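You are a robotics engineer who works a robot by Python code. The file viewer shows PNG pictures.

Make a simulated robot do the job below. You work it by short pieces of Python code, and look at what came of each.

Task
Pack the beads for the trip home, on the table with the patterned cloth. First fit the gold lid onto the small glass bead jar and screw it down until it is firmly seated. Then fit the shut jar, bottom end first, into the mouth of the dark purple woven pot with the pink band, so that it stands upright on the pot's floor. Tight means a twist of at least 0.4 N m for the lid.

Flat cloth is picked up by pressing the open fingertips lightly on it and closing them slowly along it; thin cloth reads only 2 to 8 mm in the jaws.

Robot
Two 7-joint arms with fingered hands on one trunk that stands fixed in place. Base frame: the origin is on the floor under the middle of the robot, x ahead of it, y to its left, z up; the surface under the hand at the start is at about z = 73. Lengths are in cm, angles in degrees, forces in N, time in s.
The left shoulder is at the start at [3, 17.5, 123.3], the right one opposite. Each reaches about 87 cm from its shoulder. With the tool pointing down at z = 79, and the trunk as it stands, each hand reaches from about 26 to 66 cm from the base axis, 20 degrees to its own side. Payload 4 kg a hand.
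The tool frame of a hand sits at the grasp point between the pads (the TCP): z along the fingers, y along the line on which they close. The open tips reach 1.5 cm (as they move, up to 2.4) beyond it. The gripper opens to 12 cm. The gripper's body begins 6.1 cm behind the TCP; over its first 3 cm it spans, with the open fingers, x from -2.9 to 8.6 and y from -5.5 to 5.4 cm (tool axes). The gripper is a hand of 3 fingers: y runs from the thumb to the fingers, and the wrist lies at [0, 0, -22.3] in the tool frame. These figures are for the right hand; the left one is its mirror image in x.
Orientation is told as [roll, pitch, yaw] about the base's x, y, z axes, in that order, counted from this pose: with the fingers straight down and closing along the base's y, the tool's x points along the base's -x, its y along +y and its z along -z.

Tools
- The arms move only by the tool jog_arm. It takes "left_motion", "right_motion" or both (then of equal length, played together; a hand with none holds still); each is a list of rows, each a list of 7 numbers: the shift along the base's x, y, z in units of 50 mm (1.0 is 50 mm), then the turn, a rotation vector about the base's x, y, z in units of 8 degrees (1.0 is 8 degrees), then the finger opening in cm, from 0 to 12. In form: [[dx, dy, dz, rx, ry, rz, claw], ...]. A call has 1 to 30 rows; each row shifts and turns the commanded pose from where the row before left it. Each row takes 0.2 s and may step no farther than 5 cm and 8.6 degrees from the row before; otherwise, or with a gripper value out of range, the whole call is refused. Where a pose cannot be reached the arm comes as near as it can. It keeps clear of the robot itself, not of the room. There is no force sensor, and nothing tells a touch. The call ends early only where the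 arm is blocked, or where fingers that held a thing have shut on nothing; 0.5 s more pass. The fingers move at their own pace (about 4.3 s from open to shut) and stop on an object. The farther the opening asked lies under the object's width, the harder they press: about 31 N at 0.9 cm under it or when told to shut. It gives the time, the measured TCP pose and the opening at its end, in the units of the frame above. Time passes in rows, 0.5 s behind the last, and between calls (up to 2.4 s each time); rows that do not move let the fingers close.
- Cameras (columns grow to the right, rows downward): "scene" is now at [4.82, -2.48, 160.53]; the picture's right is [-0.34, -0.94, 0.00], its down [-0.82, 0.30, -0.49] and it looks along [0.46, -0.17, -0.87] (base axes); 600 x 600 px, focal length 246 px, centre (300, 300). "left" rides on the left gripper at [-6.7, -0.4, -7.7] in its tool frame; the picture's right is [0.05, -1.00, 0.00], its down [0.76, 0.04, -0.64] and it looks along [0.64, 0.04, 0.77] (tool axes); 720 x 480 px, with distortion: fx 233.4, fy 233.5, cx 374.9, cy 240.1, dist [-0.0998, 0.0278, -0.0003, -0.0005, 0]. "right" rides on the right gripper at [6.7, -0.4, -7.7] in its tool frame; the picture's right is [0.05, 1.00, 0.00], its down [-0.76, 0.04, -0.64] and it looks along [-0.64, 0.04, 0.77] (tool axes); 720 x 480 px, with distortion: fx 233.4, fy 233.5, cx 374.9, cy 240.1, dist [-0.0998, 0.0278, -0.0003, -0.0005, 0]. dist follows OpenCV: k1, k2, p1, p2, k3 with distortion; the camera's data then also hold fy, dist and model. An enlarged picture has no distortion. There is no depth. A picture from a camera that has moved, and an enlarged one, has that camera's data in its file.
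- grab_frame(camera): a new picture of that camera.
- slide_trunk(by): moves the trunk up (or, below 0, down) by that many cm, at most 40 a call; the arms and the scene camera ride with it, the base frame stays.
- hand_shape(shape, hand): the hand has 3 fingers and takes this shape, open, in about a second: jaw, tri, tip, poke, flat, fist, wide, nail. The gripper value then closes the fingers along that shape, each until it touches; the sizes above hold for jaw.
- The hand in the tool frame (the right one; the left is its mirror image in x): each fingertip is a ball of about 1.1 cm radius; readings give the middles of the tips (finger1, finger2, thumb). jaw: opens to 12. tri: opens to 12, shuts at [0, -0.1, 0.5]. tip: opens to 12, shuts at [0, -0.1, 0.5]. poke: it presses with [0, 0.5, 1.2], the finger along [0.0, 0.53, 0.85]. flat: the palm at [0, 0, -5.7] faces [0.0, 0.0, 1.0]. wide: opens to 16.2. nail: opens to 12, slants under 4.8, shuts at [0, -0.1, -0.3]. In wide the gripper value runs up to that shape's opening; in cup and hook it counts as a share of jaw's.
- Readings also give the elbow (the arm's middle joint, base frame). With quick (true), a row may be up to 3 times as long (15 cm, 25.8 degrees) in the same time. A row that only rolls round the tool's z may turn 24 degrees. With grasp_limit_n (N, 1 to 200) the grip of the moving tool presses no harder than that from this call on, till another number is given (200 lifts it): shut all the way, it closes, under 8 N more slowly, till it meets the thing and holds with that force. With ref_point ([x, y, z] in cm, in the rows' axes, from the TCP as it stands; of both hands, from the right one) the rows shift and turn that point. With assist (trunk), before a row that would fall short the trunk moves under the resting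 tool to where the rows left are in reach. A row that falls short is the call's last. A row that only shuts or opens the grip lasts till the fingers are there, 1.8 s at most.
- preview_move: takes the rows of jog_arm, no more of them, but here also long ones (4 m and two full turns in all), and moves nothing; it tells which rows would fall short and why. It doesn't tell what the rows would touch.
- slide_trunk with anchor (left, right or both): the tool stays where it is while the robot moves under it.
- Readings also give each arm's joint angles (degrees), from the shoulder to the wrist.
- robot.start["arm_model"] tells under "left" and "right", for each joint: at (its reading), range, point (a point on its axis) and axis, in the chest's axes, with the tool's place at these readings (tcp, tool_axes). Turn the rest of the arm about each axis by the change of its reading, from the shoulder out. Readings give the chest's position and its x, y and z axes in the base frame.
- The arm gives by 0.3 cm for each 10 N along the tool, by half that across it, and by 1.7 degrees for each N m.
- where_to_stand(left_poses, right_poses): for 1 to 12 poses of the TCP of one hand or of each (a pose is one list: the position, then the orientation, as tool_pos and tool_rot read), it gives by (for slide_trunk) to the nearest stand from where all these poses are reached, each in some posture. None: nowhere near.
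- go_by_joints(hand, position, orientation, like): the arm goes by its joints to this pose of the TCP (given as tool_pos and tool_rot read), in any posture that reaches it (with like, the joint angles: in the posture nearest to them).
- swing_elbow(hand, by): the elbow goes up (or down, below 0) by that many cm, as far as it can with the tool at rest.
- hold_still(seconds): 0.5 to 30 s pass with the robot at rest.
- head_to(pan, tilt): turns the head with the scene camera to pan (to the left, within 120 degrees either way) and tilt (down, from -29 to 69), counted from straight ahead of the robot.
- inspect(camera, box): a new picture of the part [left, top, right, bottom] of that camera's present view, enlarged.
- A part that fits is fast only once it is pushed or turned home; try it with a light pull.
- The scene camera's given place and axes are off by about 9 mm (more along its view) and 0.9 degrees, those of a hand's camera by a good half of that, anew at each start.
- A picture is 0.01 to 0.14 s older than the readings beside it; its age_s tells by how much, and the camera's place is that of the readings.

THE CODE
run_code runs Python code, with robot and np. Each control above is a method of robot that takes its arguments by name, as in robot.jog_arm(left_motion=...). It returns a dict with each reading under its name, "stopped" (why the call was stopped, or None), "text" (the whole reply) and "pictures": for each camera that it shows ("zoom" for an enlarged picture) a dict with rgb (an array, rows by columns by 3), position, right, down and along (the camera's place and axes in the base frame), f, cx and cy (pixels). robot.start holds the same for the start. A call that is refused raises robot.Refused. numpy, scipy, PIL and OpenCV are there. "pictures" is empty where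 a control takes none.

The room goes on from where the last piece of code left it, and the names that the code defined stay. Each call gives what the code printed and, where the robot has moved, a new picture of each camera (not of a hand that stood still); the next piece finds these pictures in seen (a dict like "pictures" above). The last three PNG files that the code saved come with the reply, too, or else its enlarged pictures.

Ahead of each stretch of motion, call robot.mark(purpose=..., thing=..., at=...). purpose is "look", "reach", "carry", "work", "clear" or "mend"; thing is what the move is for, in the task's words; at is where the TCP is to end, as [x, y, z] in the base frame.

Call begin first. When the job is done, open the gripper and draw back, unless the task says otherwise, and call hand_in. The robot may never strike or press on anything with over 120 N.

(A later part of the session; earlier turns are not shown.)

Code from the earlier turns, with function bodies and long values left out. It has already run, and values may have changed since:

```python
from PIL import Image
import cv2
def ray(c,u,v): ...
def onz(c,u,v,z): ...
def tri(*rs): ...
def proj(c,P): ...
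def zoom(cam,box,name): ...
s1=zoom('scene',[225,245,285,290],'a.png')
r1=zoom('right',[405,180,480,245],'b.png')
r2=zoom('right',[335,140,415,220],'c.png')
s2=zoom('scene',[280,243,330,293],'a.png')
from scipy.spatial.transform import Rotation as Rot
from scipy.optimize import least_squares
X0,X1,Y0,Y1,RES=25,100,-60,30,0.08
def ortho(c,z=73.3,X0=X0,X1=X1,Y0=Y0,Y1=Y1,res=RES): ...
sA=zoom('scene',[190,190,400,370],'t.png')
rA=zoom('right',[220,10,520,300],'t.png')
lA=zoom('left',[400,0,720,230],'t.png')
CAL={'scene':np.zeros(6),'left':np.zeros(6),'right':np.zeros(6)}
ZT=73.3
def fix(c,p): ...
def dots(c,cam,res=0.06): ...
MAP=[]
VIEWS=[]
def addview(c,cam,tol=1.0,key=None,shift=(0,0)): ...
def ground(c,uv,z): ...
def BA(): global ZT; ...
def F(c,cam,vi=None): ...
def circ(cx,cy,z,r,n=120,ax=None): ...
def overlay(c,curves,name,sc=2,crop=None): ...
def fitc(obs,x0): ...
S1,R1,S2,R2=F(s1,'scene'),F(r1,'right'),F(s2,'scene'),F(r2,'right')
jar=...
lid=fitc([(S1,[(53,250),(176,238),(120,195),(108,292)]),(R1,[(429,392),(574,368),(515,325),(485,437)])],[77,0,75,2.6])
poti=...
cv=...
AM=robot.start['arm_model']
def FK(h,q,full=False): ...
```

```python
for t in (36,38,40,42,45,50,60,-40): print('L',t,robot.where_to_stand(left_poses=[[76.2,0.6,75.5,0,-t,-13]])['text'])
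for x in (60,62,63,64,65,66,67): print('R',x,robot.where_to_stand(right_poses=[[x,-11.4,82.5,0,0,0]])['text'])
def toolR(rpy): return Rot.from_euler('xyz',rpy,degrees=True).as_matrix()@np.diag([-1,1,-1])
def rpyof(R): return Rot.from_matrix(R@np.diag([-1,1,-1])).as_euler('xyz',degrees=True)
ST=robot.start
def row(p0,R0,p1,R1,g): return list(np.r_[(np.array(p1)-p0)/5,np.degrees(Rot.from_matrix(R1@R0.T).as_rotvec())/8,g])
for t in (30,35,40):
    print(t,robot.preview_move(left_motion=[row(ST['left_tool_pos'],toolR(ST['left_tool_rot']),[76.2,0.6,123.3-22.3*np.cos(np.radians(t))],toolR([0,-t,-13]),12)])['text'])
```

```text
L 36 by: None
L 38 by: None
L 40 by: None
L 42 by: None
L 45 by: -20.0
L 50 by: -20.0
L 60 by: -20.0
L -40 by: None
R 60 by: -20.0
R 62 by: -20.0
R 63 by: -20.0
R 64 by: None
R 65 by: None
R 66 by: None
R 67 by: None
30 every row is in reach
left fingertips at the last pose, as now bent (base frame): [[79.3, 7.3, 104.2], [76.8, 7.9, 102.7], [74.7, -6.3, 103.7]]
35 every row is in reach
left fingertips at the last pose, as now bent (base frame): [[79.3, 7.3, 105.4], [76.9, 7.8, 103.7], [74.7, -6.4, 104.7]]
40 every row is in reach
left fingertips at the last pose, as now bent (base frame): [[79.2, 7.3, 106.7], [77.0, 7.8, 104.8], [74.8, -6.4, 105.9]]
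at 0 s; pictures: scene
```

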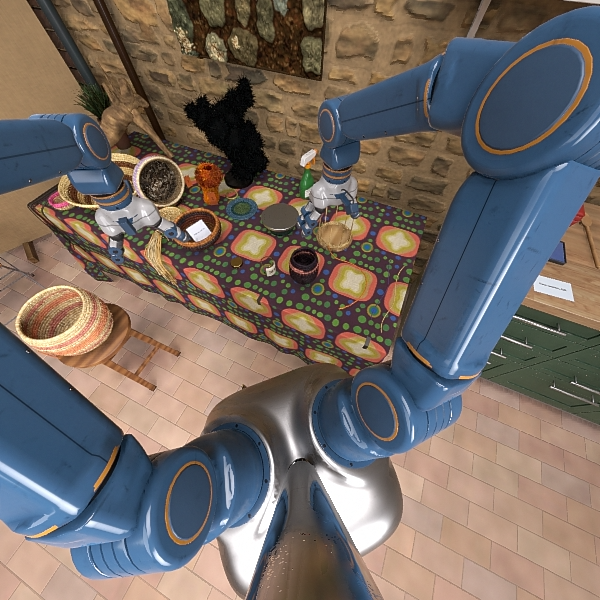

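```python
for t in (22,24,26,28,29):
    print(t,robot.preview_move(left_motion=[row(ST['left_tool_pos'],toolR(ST['left_tool_rot']),[76.2,0.6,123.3-22.3*np.cos(np.radians(t))],toolR([0,-t,-13]),12)])['text'])
for x in (65,66,66.5,67,67.6):
    print(x,robot.preview_move(right_motion=[row(ST['right_tool_pos'],toolR(ST['right_tool_rot']),[x,-11.4,101],toolR([0,0,0]),12)])['text'])
zoom('scene',[294,208,330,244],'a.png');zoom('right',[160,180,310,300],'b.png');zoom('right',[480,170,630,290],'c.png');
```

```text
22 left hand would fall short: row 1 (row 1: the arm is stretched; short by 3.7 cm and 3.0 degrees; no clear posture reaches the last pose from here; it does with the tool turned by [-7.0, -29.0, 0.0] degrees about the base axes; with assist the robot looks for a place from which the rows are in reach)
left fingertips at the last pose, as now bent (base frame): [[79.3, 7.3, 102.7], [76.6, 7.9, 101.5], [74.7, -6.3, 102.3]]
24 left hand would fall short: row 1 (row 1: the arm is stretched; short by 2.6 cm and 2.0 degrees; no clear posture reaches the last pose from here; it does with the tool turned by [-7.0, -29.0, 0.0] degrees about the base axes; with assist the robot looks for a place from which the rows are in reach)
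left fingertips at the last pose, as now bent (base frame): [[79.3, 7.3, 103.0], [76.7, 7.9, 101.8], [74.7, -6.3, 102.6]]
26 left hand would fall short: row 1 (row 1: the arm is stretched; short by 1.3 cm and 1.0 degrees; no clear posture reaches the last pose from here; it does with the tool turned by [-7.0, -29.0, 0.0] degrees about the base axes; with assist the robot looks for a place from which the rows are in reach)
left fingertips at the last pose, as now bent (base frame): [[79.3, 7.3, 103.4], [76.7, 7.9, 102.1], [74.7, -6.3, 102.9]]
28 every row is in reach
left fingertips at the last pose, as now bent (base frame): [[79.3, 7.3, 103.8], [76.7, 7.9, 102.4], [74.7, -6.3, 103.3]]
29 every row is in reach
left fingertips at the last pose, as now bent (base frame): [[79.3, 7.3, 104.0], [76.8, 7.9, 102.6], [74.7, -6.3, 103.5]]
65 every row is in reach
right fingertips at the last pose, as now bent (base frame): [[63.4, -4.5, 100.4], [66.4, -4.5, 100.4], [64.9, -18.7, 100.6]]
66 every row is in reach
right fingertips at the last pose, as now bent (base frame): [[64.4, -4.5, 100.4], [67.4, -4.5, 100.4], [65.9, -18.7, 100.6]]
66.5 every row is in reach
right fingertips at the last pose, as now bent (base frame): [[64.9, -4.5, 100.4], [67.9, -4.5, 100.4], [66.4, -18.7, 100.6]]
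67 every row is in reach
right fingertips at the last pose, as now bent (base frame): [[65.4, -4.5, 100.4], [68.4, -4.5, 100.4], [66.9, -18.7, 100.6]]
67.6 right hand would fall short: row 1 (row 1: the arm is stretched; short by 0.5 cm and 0.0 degrees; no clear posture reaches the last pose from here; it does with the tool turned by [0.0, -15.0, 0.0] degrees about the base axes; with assist the robot looks for a place from which the rows are in reach)
right fingertips at the last pose, as now bent (base frame): [[66.0, -4.5, 100.4], [69.0, -4.5, 100.4], [67.5, -18.7, 100.6]]
at 0 s; pictures: scene, a.png, b.png, c.png
```

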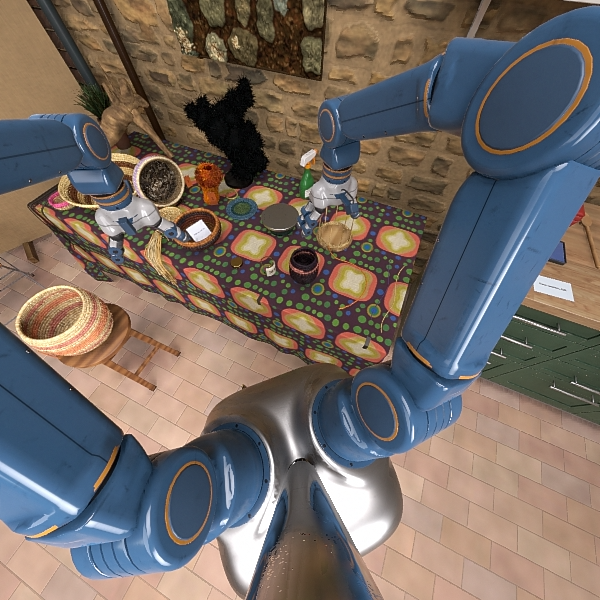

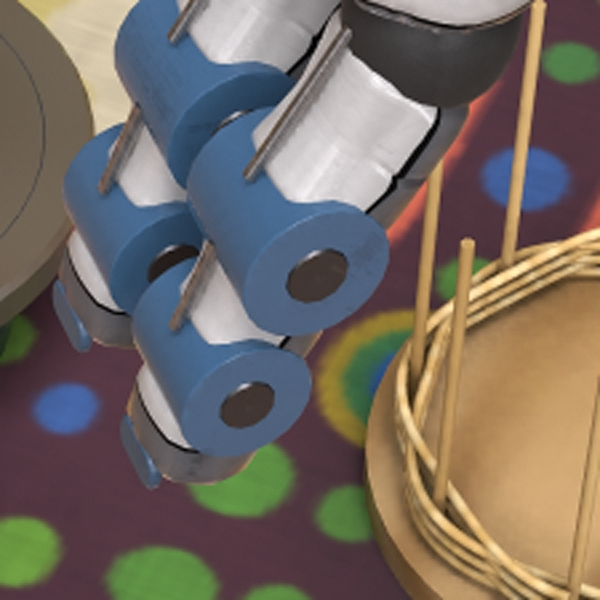

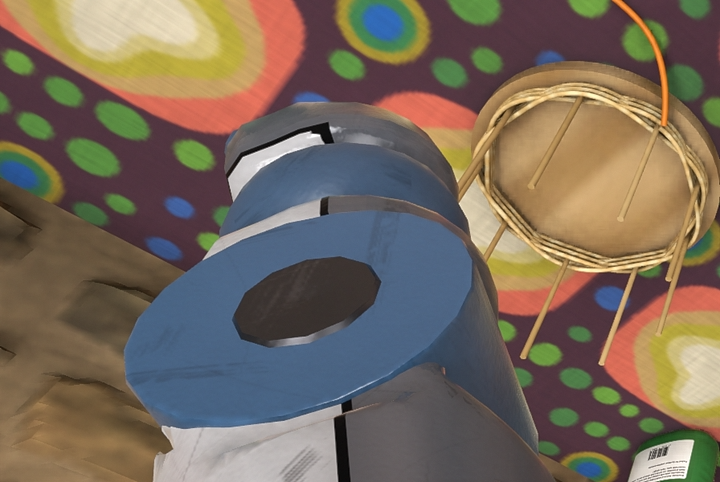

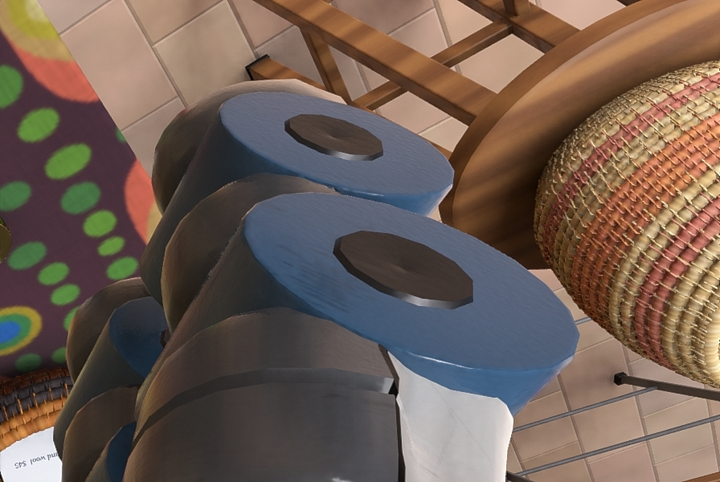

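```python
hl=F(zoom('scene',[85,170,195,280],'t.png'),'scene');hr=F(zoom('scene',[285,160,375,250],'t.png'),'scene');hf=F(zoom('scene',[294,208,330,244],'t.png'),'scene')
def intool(c,h,u,v,axis,val,st=None):
    st=st or ST
    R=toolR(st[h+'_tool_rot']);p=np.array(st[h+'_tool_pos']);o,d=ray(c,u,v);o=R.T@(o-p);d=R.T@d
    return o+d*(val-o[axis])/d[axis]
print('fin');
for uv in [(203,260),(211,290),(258,354),(255,330)]: print(uv,intool(hl,'left',*uv,1,0))
print('knuckles')
for uv in [(317,275),(247,404),(435,40)]: print(uv,intool(hf,'right',*uv,0,2.7))
def axdist(c,h,u,v):
    R=toolR(ST[h+'_tool_rot']);p=np.array(ST[h+'_tool_pos']);o,d=ray(c,u,v);o=R.T@(o-p);d=R.T@d
    t=-(o[:2]@d[:2])/(d[:2]@d[:2]);q=o+t*d;return q,np.linalg.norm(q[:2])
for uv in [(247,95),(442,105),(252,30),(449,55)]: print(uv,axdist(hr,'right',*uv))
R=toolR(ST['right_tool_rot']);p=np.array(ST['right_tool_pos'])
def sph(c,P,r,n=60): return circ(*P,r,n,ax=P-c['position'])
overlay(hr,[sph(hr,p+R@t,1.1) for t in ST['right_fingertips']]+[sph(hr,p+R@[6.7,-.4,-7.7],0.1),np.array([p+R@[8.6,-.4,z] for z in np.arange(-12,-5.9,.5)]),np.array([p+R@[x,-.4,-7] for x in np.arange(3,9.1,.5)])],'a.png')
R=toolR(ST['left_tool_rot']);p=np.array(ST['left_tool_pos'])
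overlay(hl,[sph(hl,p+R@t,1.1) for t in ST['left_fingertips']]+[np.array([p+R@[x,0,z] for z in np.arange(-14,-5.9,1)]) for x in (3,4,5)],'b.png');
zoom('scene',[0,60,240,300],'c.png');
```

```text
fin
(203, 260) [ 2.48  0.   -9.62]
(211, 290) [ 3.53  0.   -9.22]
(258, 354) [ 3.88  0.   -6.54]
(255, 330) [ 2.76  0.   -6.65]
knuckles
(317, 275) [ 2.7   5.68 -2.66]
(247, 404) [ 2.7   6.66 -0.45]
(435, 40) [ 2.7   4.17 -6.39]
(247, 95) (array([ -1.29,   2.62, -11.79]), np.float64(2.9197151543183026))
(442, 105) (array([  1.68,  -2.55, -12.17]), np.float64(3.0545363360441344))
(252, 30) (array([ -1.3 ,   2.65, -13.87]), np.float64(2.9500029990815686))
(449, 55) (array([  1.62,  -2.48, -13.75]), np.float64(2.9604132331173423))
at 0 s; pictures: a.png, b.png, c.png
```

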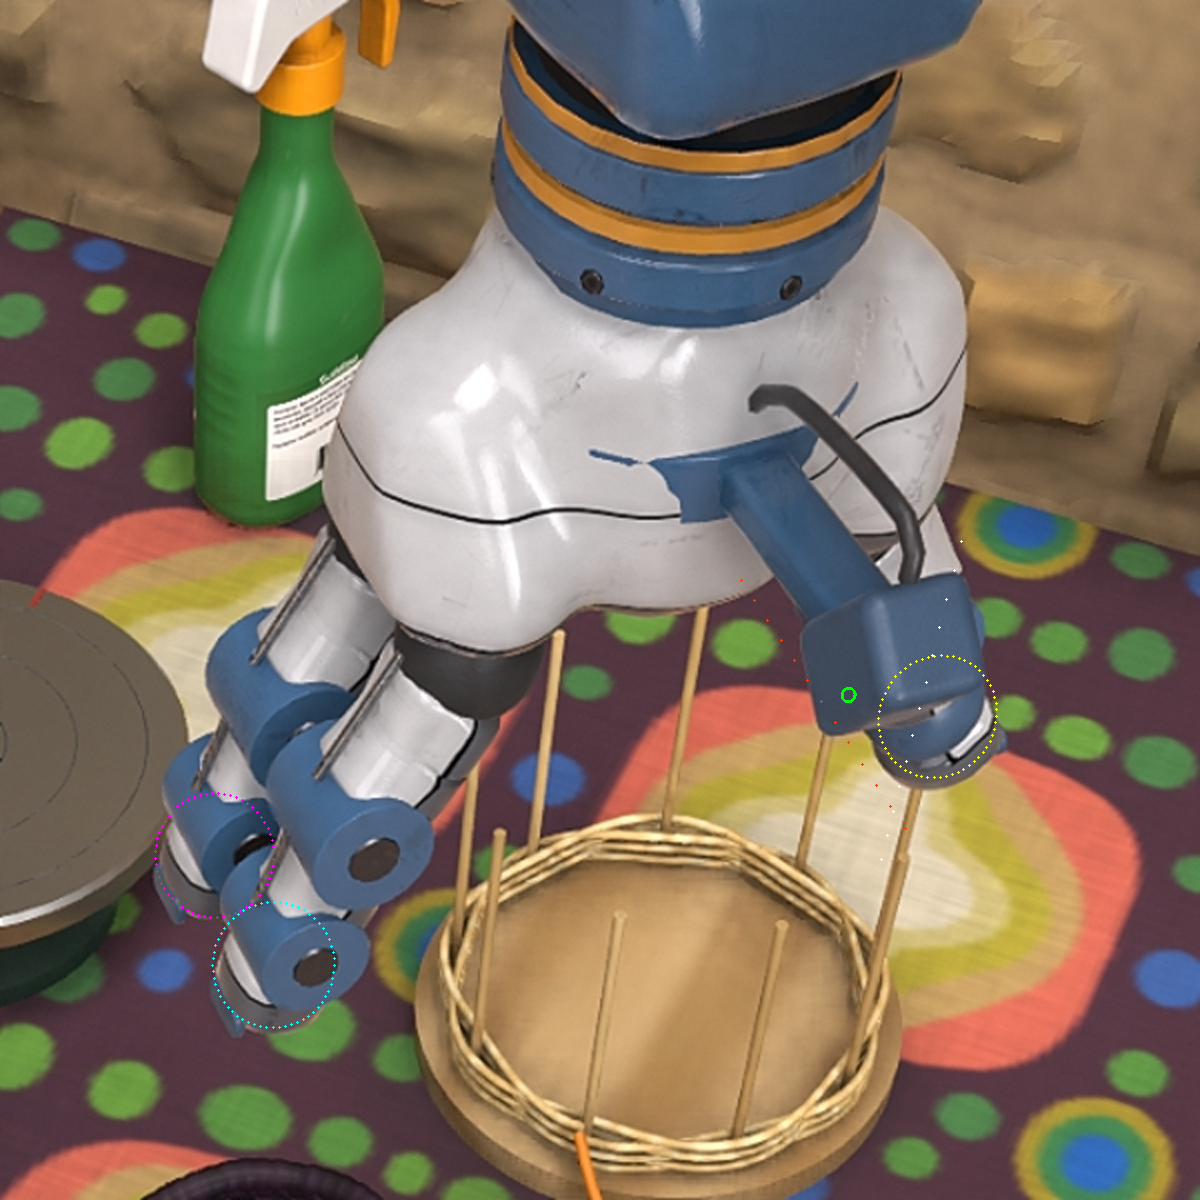

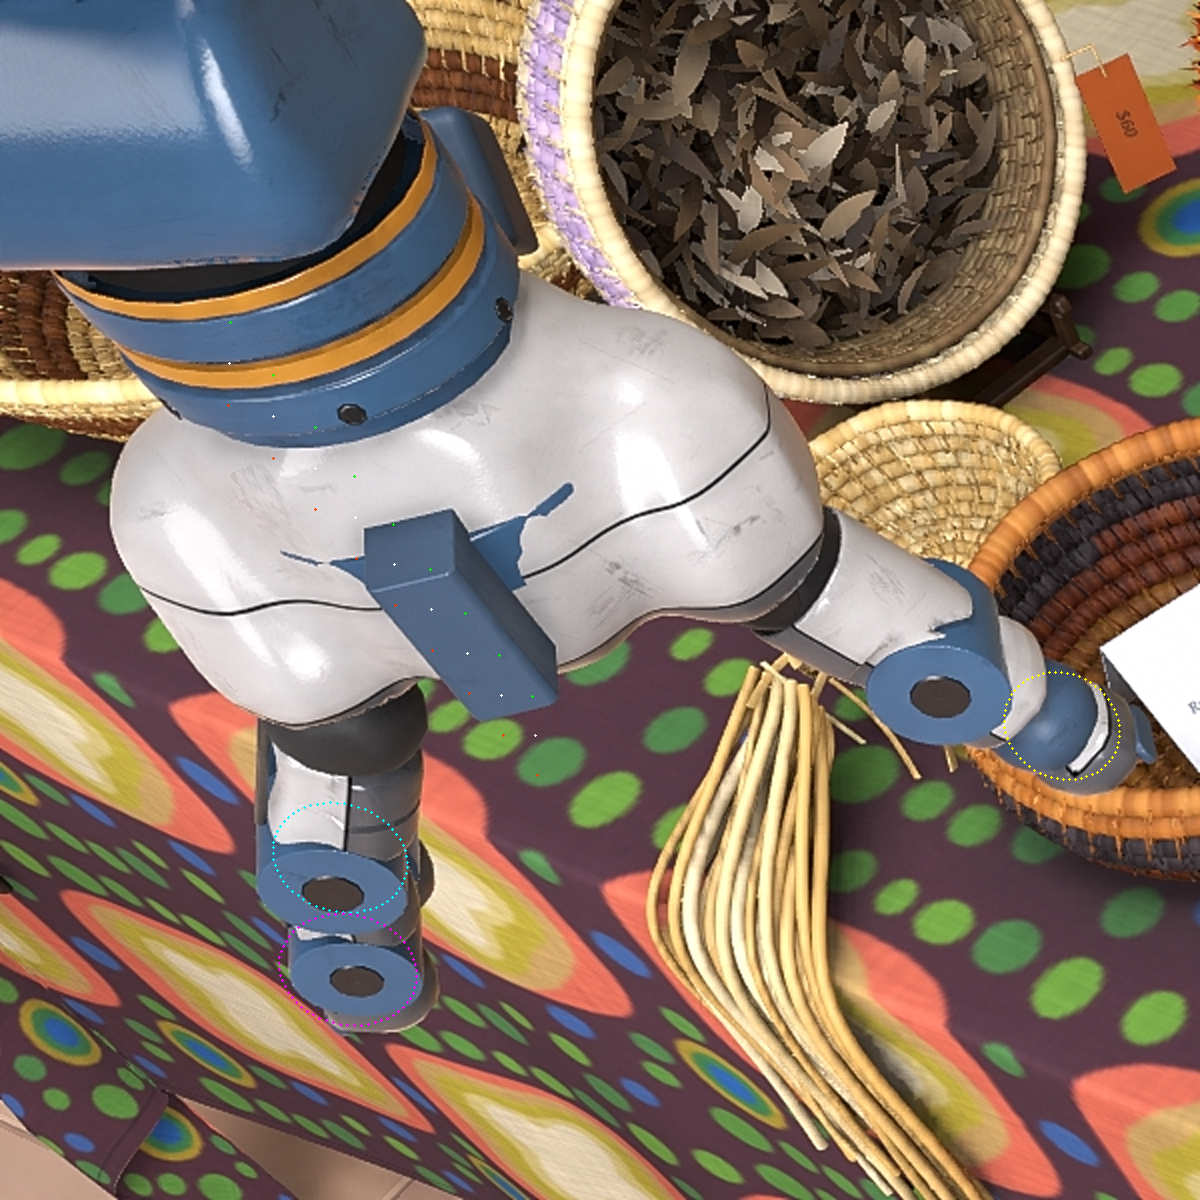

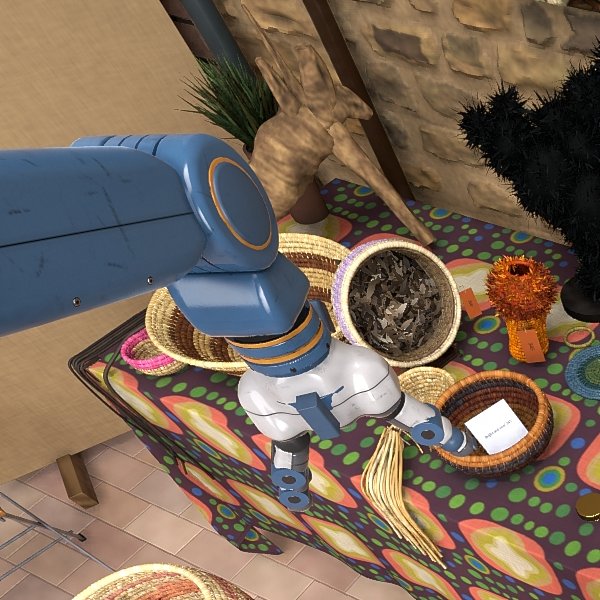

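```python
def show(r):
    for k in ('stopped','clock','left_tool_pos','left_tool_rot','left_gripper_width','left_fingertips','left_joint angles','left_elbow','right_tool_pos','right_tool_rot','right_gripper_width','right_fingertips','right_joint angles','right_elbow','chest position'):
        print(k,r.get(k))
robot.mark(purpose='reach',thing='gold lid',at=[76.2,0.6,75.6])
ST=robot.slide_trunk(by=-23);show(ST)
sB=zoom('scene',[160,130,420,350],'a.png');rB=zoom('right',[220,10,560,330],'t.png');lB=zoom('left',[450,0,720,230],'t.png')
addview(sB,'scene');addview(rB,'right');addview(lB,'left');
```

```text
stopped None
clock 3.4
left_tool_pos [51.13, 16.6, 95.68]
left_tool_rot [0.0, 0.0, 0.1]
left_gripper_width 11.97
left_fingertips [[-1.54, 7.11, 0.43], [1.51, 7.03, 0.51], [-0.04, -7.21, 0.33]]
left_joint angles [-8.6, 29.9, -0.7, 87.2, -21.2, 67.2, 107.1]
left_elbow [22.28, 23.65, 126.8]
right_tool_pos [45.64, -25.45, 94.27]
right_tool_rot [0.1, -0.1, 0.0]
right_gripper_width 11.99
right_fingertips [[1.55, 7.02, 0.47], [-1.45, 7.04, 0.53], [-0.04, -7.16, 0.37]]
right_joint angles [0.2, 19.1, -3.0, 100.9, -22.0, 60.8, -82.0]
right_elbow [17.26, -28.04, 128.41]
chest position [0.05, 0.1, 100.37]
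scene 73 73 88
right 39 39 89
left 18 18 89
at 3 s; pictures: scene, right, left, a.png, t.png
```

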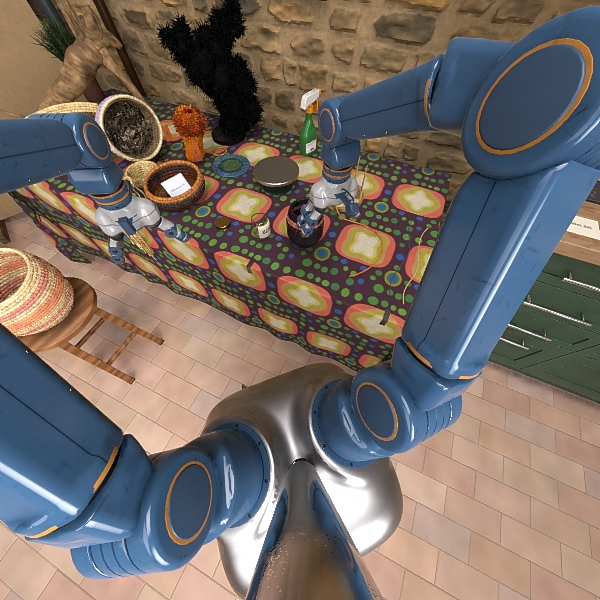

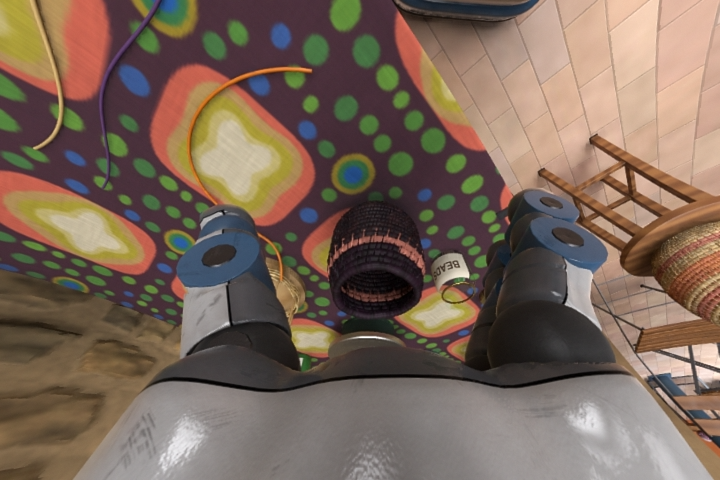

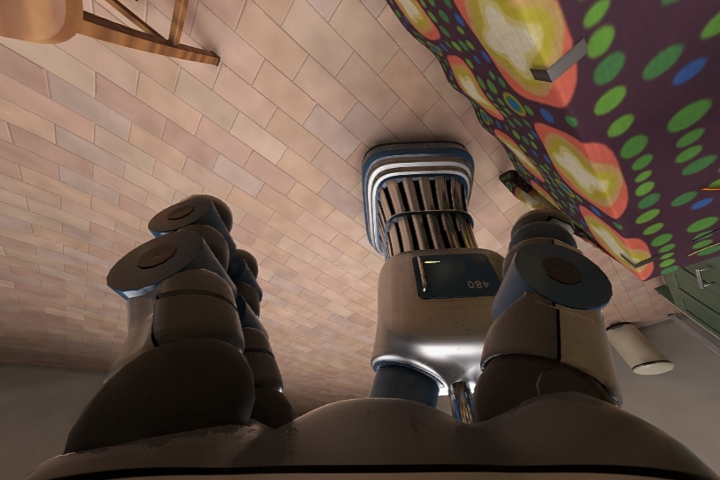

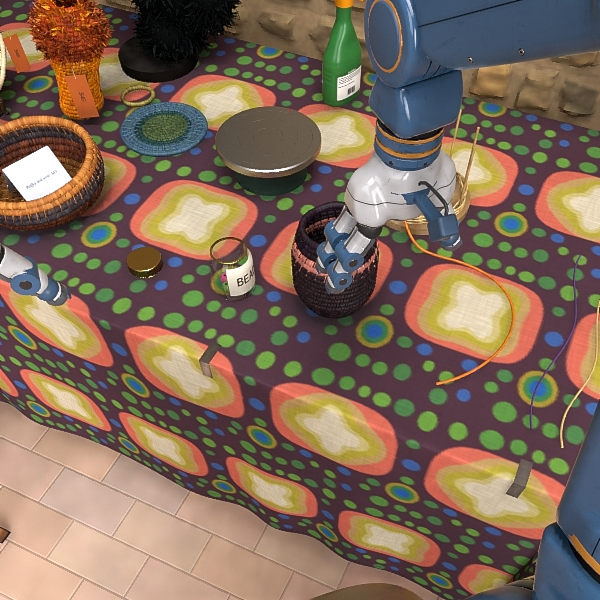

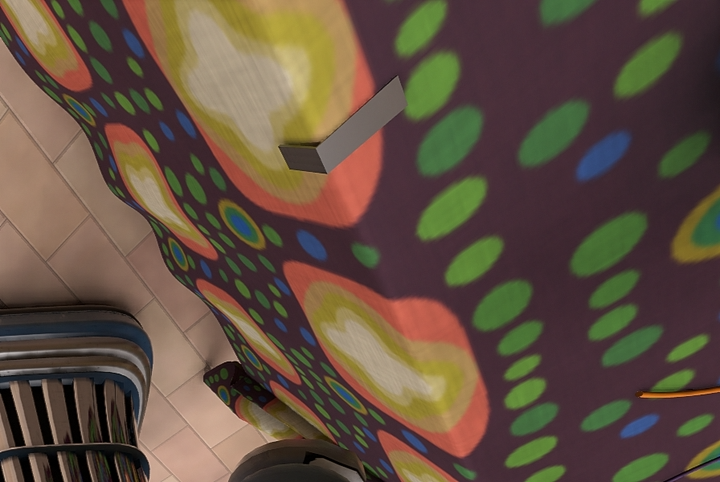

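```python
BA()
def leanR(az,tilt,phi=0): return Rot.from_euler('ZY',[az,-tilt],degrees=True).as_matrix()@np.diag([-1,1,-1])@Rot.from_euler('z',phi,degrees=True).as_matrix()
def pose(h,st=None):
    st=st or ST;return np.array(st[h+'_tool_pos']),toolR(st[h+'_tool_rot'])
def prev(h,ps):
    p,R=pose(h);rows=[]
    for p1,R1 in ps: rows.append(row(p,R,p1,R1,8));p,R=np.array(p1),R1
    print(robot.preview_move(**{h+'_motion':rows})['text'])
Rg=leanR(-13,32,11.5);print(Rg@np.array([1.5,7.35,0.1]))
prev('left',[([75,0.8,80],Rg),([76.1,0.6,75.3],Rg),([75.5,0,83],Rg),([67.2,-11,85],leanR(-13,32,11.5)),([67.2,-11,82],leanR(-40,32,11.5)),([66.8,-10.8,77],leanR(-40,85)),([64,-8.6,77],leanR(-40,85))])
rj=zoom('right',[420,240,490,310],'t.png');sj=zoom('scene',[208,195,278,255],'t.png');rp=zoom('right',[310,190,440,330],'c.png')
cv=[circ(*jar),circ(jar[0],jar[1],ZT+.5,3.15),circ(*lid),circ(lid[0],lid[1],ZT,lid[3]),circ(jar[0],jar[1],ZT+5.5,3.15)]
overlay(F(rj,'right',4),cv,'a.png');overlay(F(sj,'scene',3),cv,'b.png');
```

```text
scene [-0.29  0.67 -0.97 -0.06  0.36  0.01] [0.24 0.23 0.26 0.07 0.12 0.17]
left [ 0.01 -0.21  0.52 -0.07  0.37 -0.21] [0.21 0.23 0.24 0.11 0.14 0.16]
right [-0.2   0.37 -0.29  0.22  0.14  0.51] [0.2  0.22 0.24 0.07 0.13 0.15]
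ZT 72.93154287568105 0.23177003505262553
0 right 73 med 0.004 [ 0.01  0.02 -0.01 -0.01  0.   -0.02]
1 left 30 med 0.005 [ 0.   -0.02  0.    0.03 -0.01 -0.01]
2 scene 80 med 0.004 [-0.01  0.01  0.02 -0.01  0.    0.  ]
3 scene 73 med 0.004 [ 0.01 -0.   -0.02  0.01  0.   -0.  ]
4 right 39 med 0.003 [-0.01 -0.01  0.01  0.02  0.    0.04]
5 left 18 med 0.003 [-0.    0.01  0.   -0.03  0.03  0.  ]
[ 1.74  7.3  -0.09]
every row is in reach
left fingertips at the last pose, as now bent (base frame): [[69.2, -3.5, 78.4], [69.0, -3.4, 75.4], [59.7, -14.3, 76.9]]
at 3 s; pictures: scene, c.png, a.png, b.png
```

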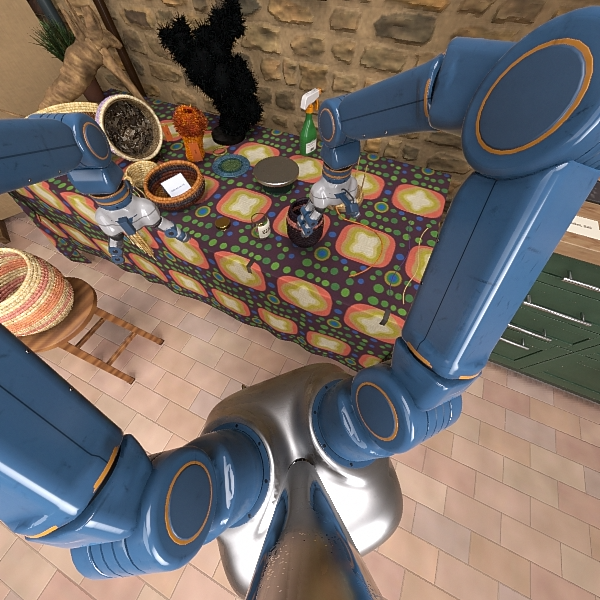

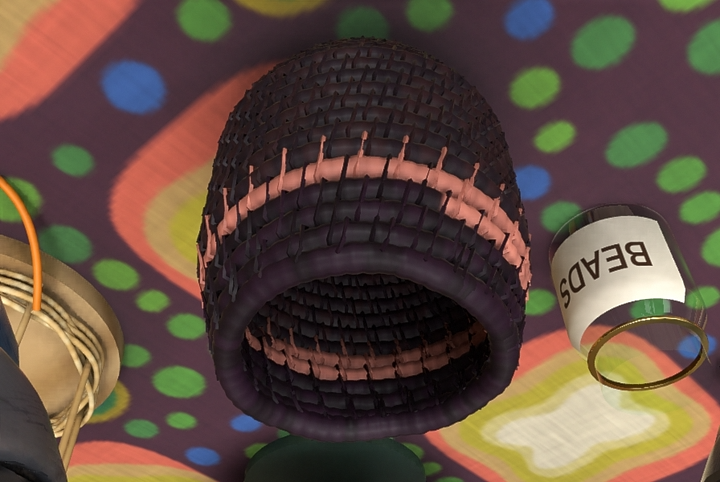

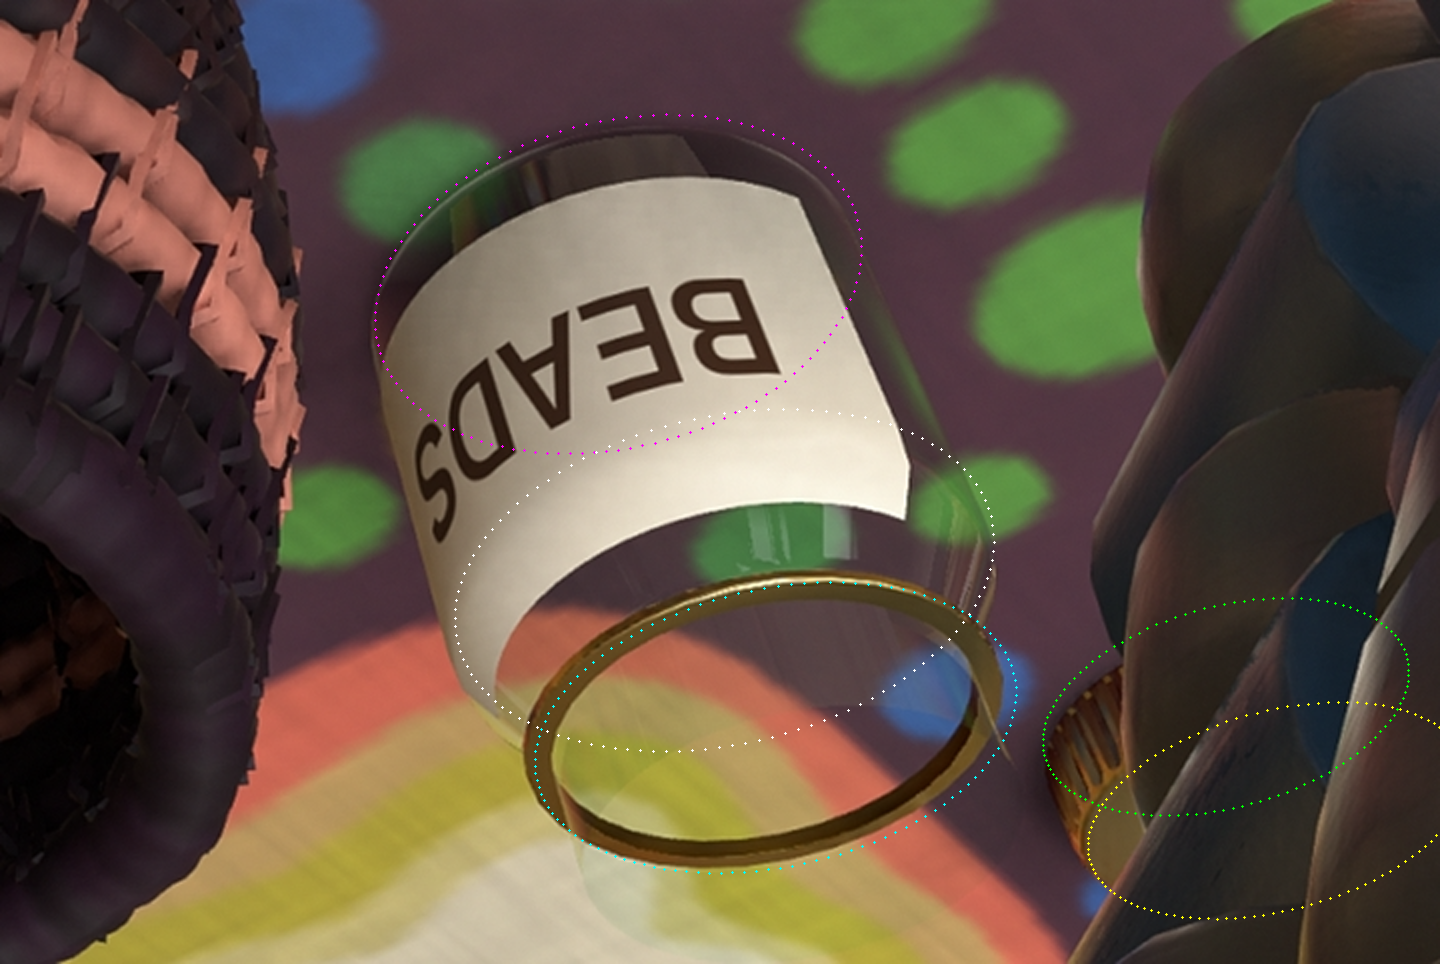

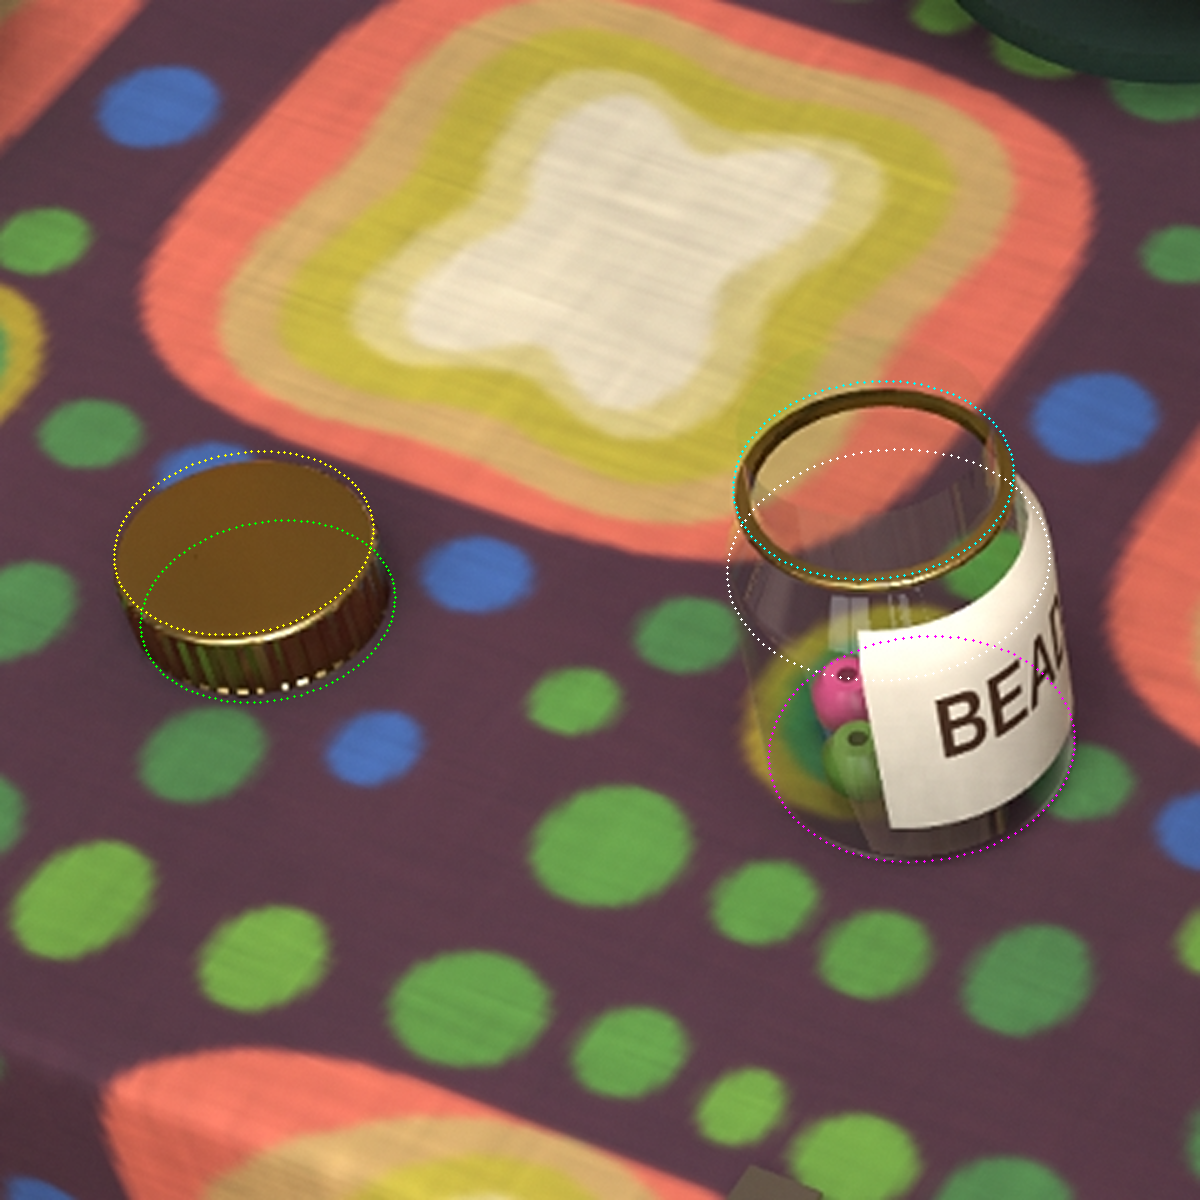

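```python
from scipy.spatial.transform import Slerp
from scipy.interpolate import PchipInterpolator
CMD={h:[*pose(h),12.0] for h in ('left','right')}
def path(h,wps,n,ts=None,ease=True):
    p,R,g=CMD[h];P=np.array([p]+[w[0] for w in wps],float);Rs=[R]+[w[1] for w in wps];G=[g]+[w[2] for w in wps]
    if ts is None:
        d=[max(np.linalg.norm(P[i+1]-P[i])/3,np.degrees(Rot.from_matrix(Rs[i+1]@Rs[i].T).magnitude())/6,.3) for i in range(len(wps))]
        ts=np.cumsum(d)/sum(d)
    ts=np.r_[0,ts];u=np.arange(1,n+1)/n
    if ease: u=0.5*u+0.5*(3*u*u-2*u**3)
    u=np.clip(u,0,ts[-1])
    Pi=PchipInterpolator(ts,P)(u);Ri=Slerp(ts,Rot.from_matrix(Rs))(u).as_matrix();Gi=np.interp(u,ts,G)
    return list(zip(Pi,Ri,Gi))
def torows(h,seq):
    p,R,g=CMD[h];rows=[]
    for p1,R1,g1 in seq: rows.append([float(a) for a in row(p,R,p1,R1,g1)]);p,R=np.array(p1),R1
    return rows
def run(left=None,right=None,preview=False,**kw):
    global ST
    a={h+'_motion':torows(h,s) for h,s in (('left',left),('right',right)) if s}
    if preview: print(robot.preview_move(**a)['text']);return
    ST=robot.jog_arm(**a,**kw)
    for h,s in (('left',left),('right',right)):
        if s: CMD[h]=[np.array(s[-1][0]),s[-1][1],s[-1][2]]
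    print(ST['text'])
    for h in CMD:
        p,R=pose(h);print(h,'err',p-CMD[h][0],np.degrees(Rot.from_matrix(R@CMD[h][1].T).as_rotvec()))
Rg=leanR(-13,32,11.0)
mid=np.array([0.73,-0.1,1.15])
pg=np.array([76.62,0.45,ZT+1.15])-Rg@mid;print(pg)
Lp=path('left',[(pg+[-0.8,0.2,3.5],Rg,7.5)],16)
Rp=path('right',[([50,-25.5,94.3],leanR(38,0),12)],16)
run(Lp,Rp,preview=True)
robot.mark(purpose='reach',thing='gold lid',at=[float(a) for a in pg])
run(Lp,Rp)
```

```text
[76.62  0.41 75.45]
every row is in reach
left fingertips at the last pose, as now bent (base frame): [[80.0, 6.5, 79.9], [77.7, 7.7, 78.3], [73.4, -6.0, 77.8]]
right fingertips at the last pose, as now bent (base frame): [[44.5, -20.9, 93.8], [46.9, -19.0, 93.8], [54.4, -31.1, 94.0]]
clock: 7.2
left_tool_pos: [75.96, 0.6, 78.75]
left_tool_rot: [6.5, -31.2, -25.8]
left_gripper_width: 7.53
left_shape: jaw
left_fingertips: [[-1.49, 4.81, 0.54], [1.4, 4.87, 0.47], [0.02, -4.89, 0.4]]
left_joint angles: [-10.6, 79.2, 2.8, 36.3, -29.9, 38.7, 90.1]
left_elbow: [35.55, 12.58, 105.04]
right_tool_pos: [50.03, -25.52, 94.19]
right_tool_rot: [0.0, 0.1, 37.9]
right_gripper_width: 11.99
right_shape: jaw
right_fingertips: [[1.55, 7.02, 0.47], [-1.45, 7.04, 0.53], [-0.04, -7.16, 0.37]]
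right_joint angles: [5.2, 26.1, 4.1, 90.1, -24.2, 65.4, -119.0]
right_elbow: [20.76, -28.58, 126.31]
left joints allow a turn about the tool's z of: [270.0, -90.0]
right joints allow a turn about the tool's z of: [350.0, -60.0]
trunk travel left (down, up): [-6.5, 47.5]
chest position: [0.06, 0.09, 100.36]
chest axes: [[1.0, 0.0002, -0.0005], [-0.0002, 1.0, 0.0001], [0.0005, -0.0001, 1.0]]
head pan, tilt: [-20.2, 60.7]
left err [ 0.14 -0.01 -0.2 ] [-0.17  0.24 -0.05]
right err [ 0.03 -0.02 -0.11] [-0.06  0.08 -0.1 ]
at 7 s; pictures: scene, right, left
```

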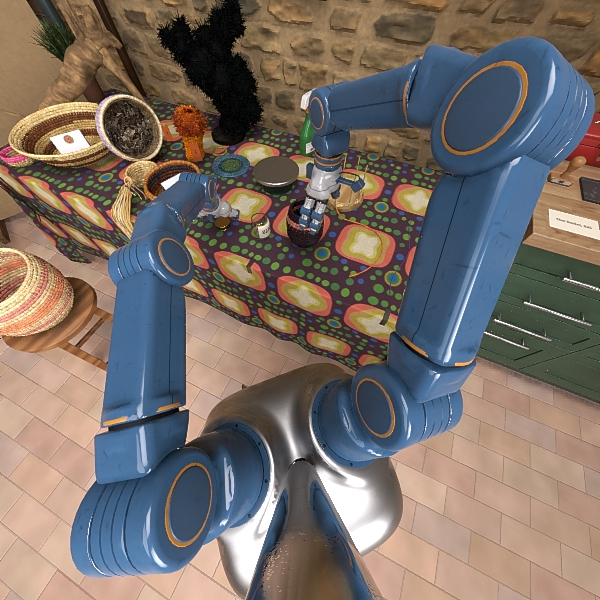

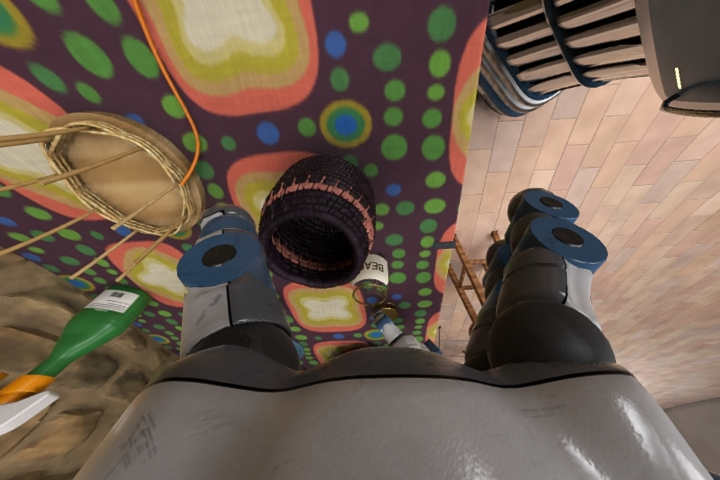

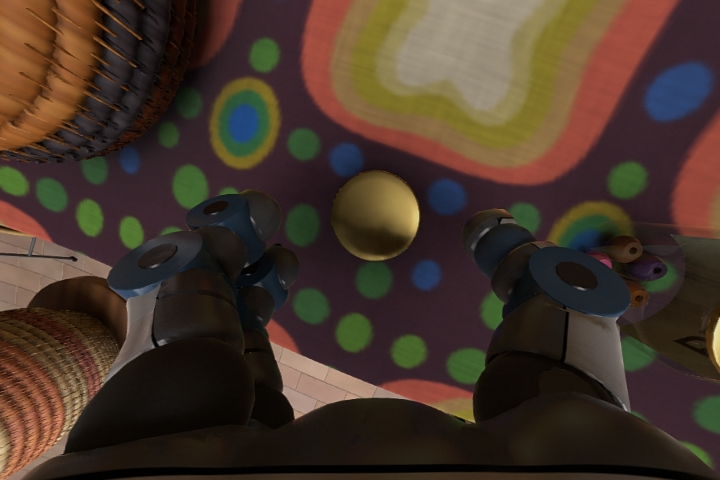

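```python
lC=zoom('left',[120,30,680,400],'t.png');rC=zoom('right',[150,0,520,340],'t.png')
vl=addview(lC,'left');vr=addview(rC,'right');BA()
ll=zoom('left',[220,120,560,340],'t.png');rl=zoom('right',[340,245,450,355],'t.png');sl=zoom('scene',[190,180,260,250],'t.png')
LL,RL,SL=F(ll,'left',vl),F(rl,'right',vr),F(sl,'scene',3)
def edges(c,P,cen,w=8,n=None):
    uv=proj(c,P);c0=proj(c,cen)[0];im=cv2.GaussianBlur(c['rgb'].astype(np.float32),(0,0),1.0);out=[]
    for q in uv:
        d=(q-c0)/np.linalg.norm(q-c0);t=np.arange(-w,w+.01,.25);pts=(q+t[:,None]*d).astype(np.float32)
        pr=cv2.remap(im,pts[None,:,0],pts[None,:,1],cv2.INTER_LINEAR)[0];g=np.linalg.norm(pr[4:]-pr[:-4],axis=1);out.append(pts[g.argmax()+2])
    return np.array(out)
SJ,RJ=F(sj,'scene',3),F(rj,'right',4);S1,R1=F(s1,'scene',2),F(r1,'right',0)
L0=F(seen['left'],'left',vl)
lid=fitc([(L0,[(331.5,216),(420,216),(376,170),(376,260.5)]),(SJ,[(57.5,283),(187,268),(133,230),(110,322)]),(R1,[(429,392),(574,368),(515,324),(485,436)])],lid)
def tips(h,c,st=None):
    p,R=pose(h,st);return np.vstack([sph(c,p+R@t,1.1) for t in (st or ST)[h+'_fingertips']])
for c,n in ((LL,'a'),(RL,'b'),(SL,'c')): overlay(c,[circ(*lid),circ(lid[0],lid[1],ZT,lid[3]),tips('left',c)],n+'.png')
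```

```text
left 14 13 92
right 41 41 92
scene [-0.21  0.74 -1.13 -0.08  0.3  -0.08] [0.15 0.13 0.17 0.07 0.09 0.12]
left [-0.04 -0.08  0.57 -0.16  0.41 -0.29] [0.11 0.11 0.14 0.09 0.09 0.13]
right [-0.16  0.34 -0.42  0.28  0.21  0.43] [0.08 0.11 0.12 0.05 0.1  0.11]
ZT 72.98299527025459 0.14759738180272658
0 right 73 med 0.004 [ 0.01  0.02  0.   -0.04  0.02  0.  ]
1 left 30 med 0.004 [-0.01 -0.02 -0.    0.04 -0.02 -0.02]
2 scene 80 med 0.004 [-0.01  0.    0.02 -0.01  0.    0.  ]
3 scene 73 med 0.003 [ 0.    0.   -0.02  0.01  0.   -0.  ]
4 right 39 med 0.003 [ 0.01 -0.02  0.01 -0.    0.02  0.05]
5 left 18 med 0.005 [-0.01  0.02  0.01 -0.03  0.01  0.  ]
6 left 13 med 0.003 [ 0.02  0.   -0.   -0.02  0.02  0.  ]
7 right 41 med 0.005 [-0.02  0.   -0.02  0.05 -0.03 -0.03]
[76.87  0.74 74.4   2.69] 0.11
at 7 s; pictures: a.png, b.png, c.png
```

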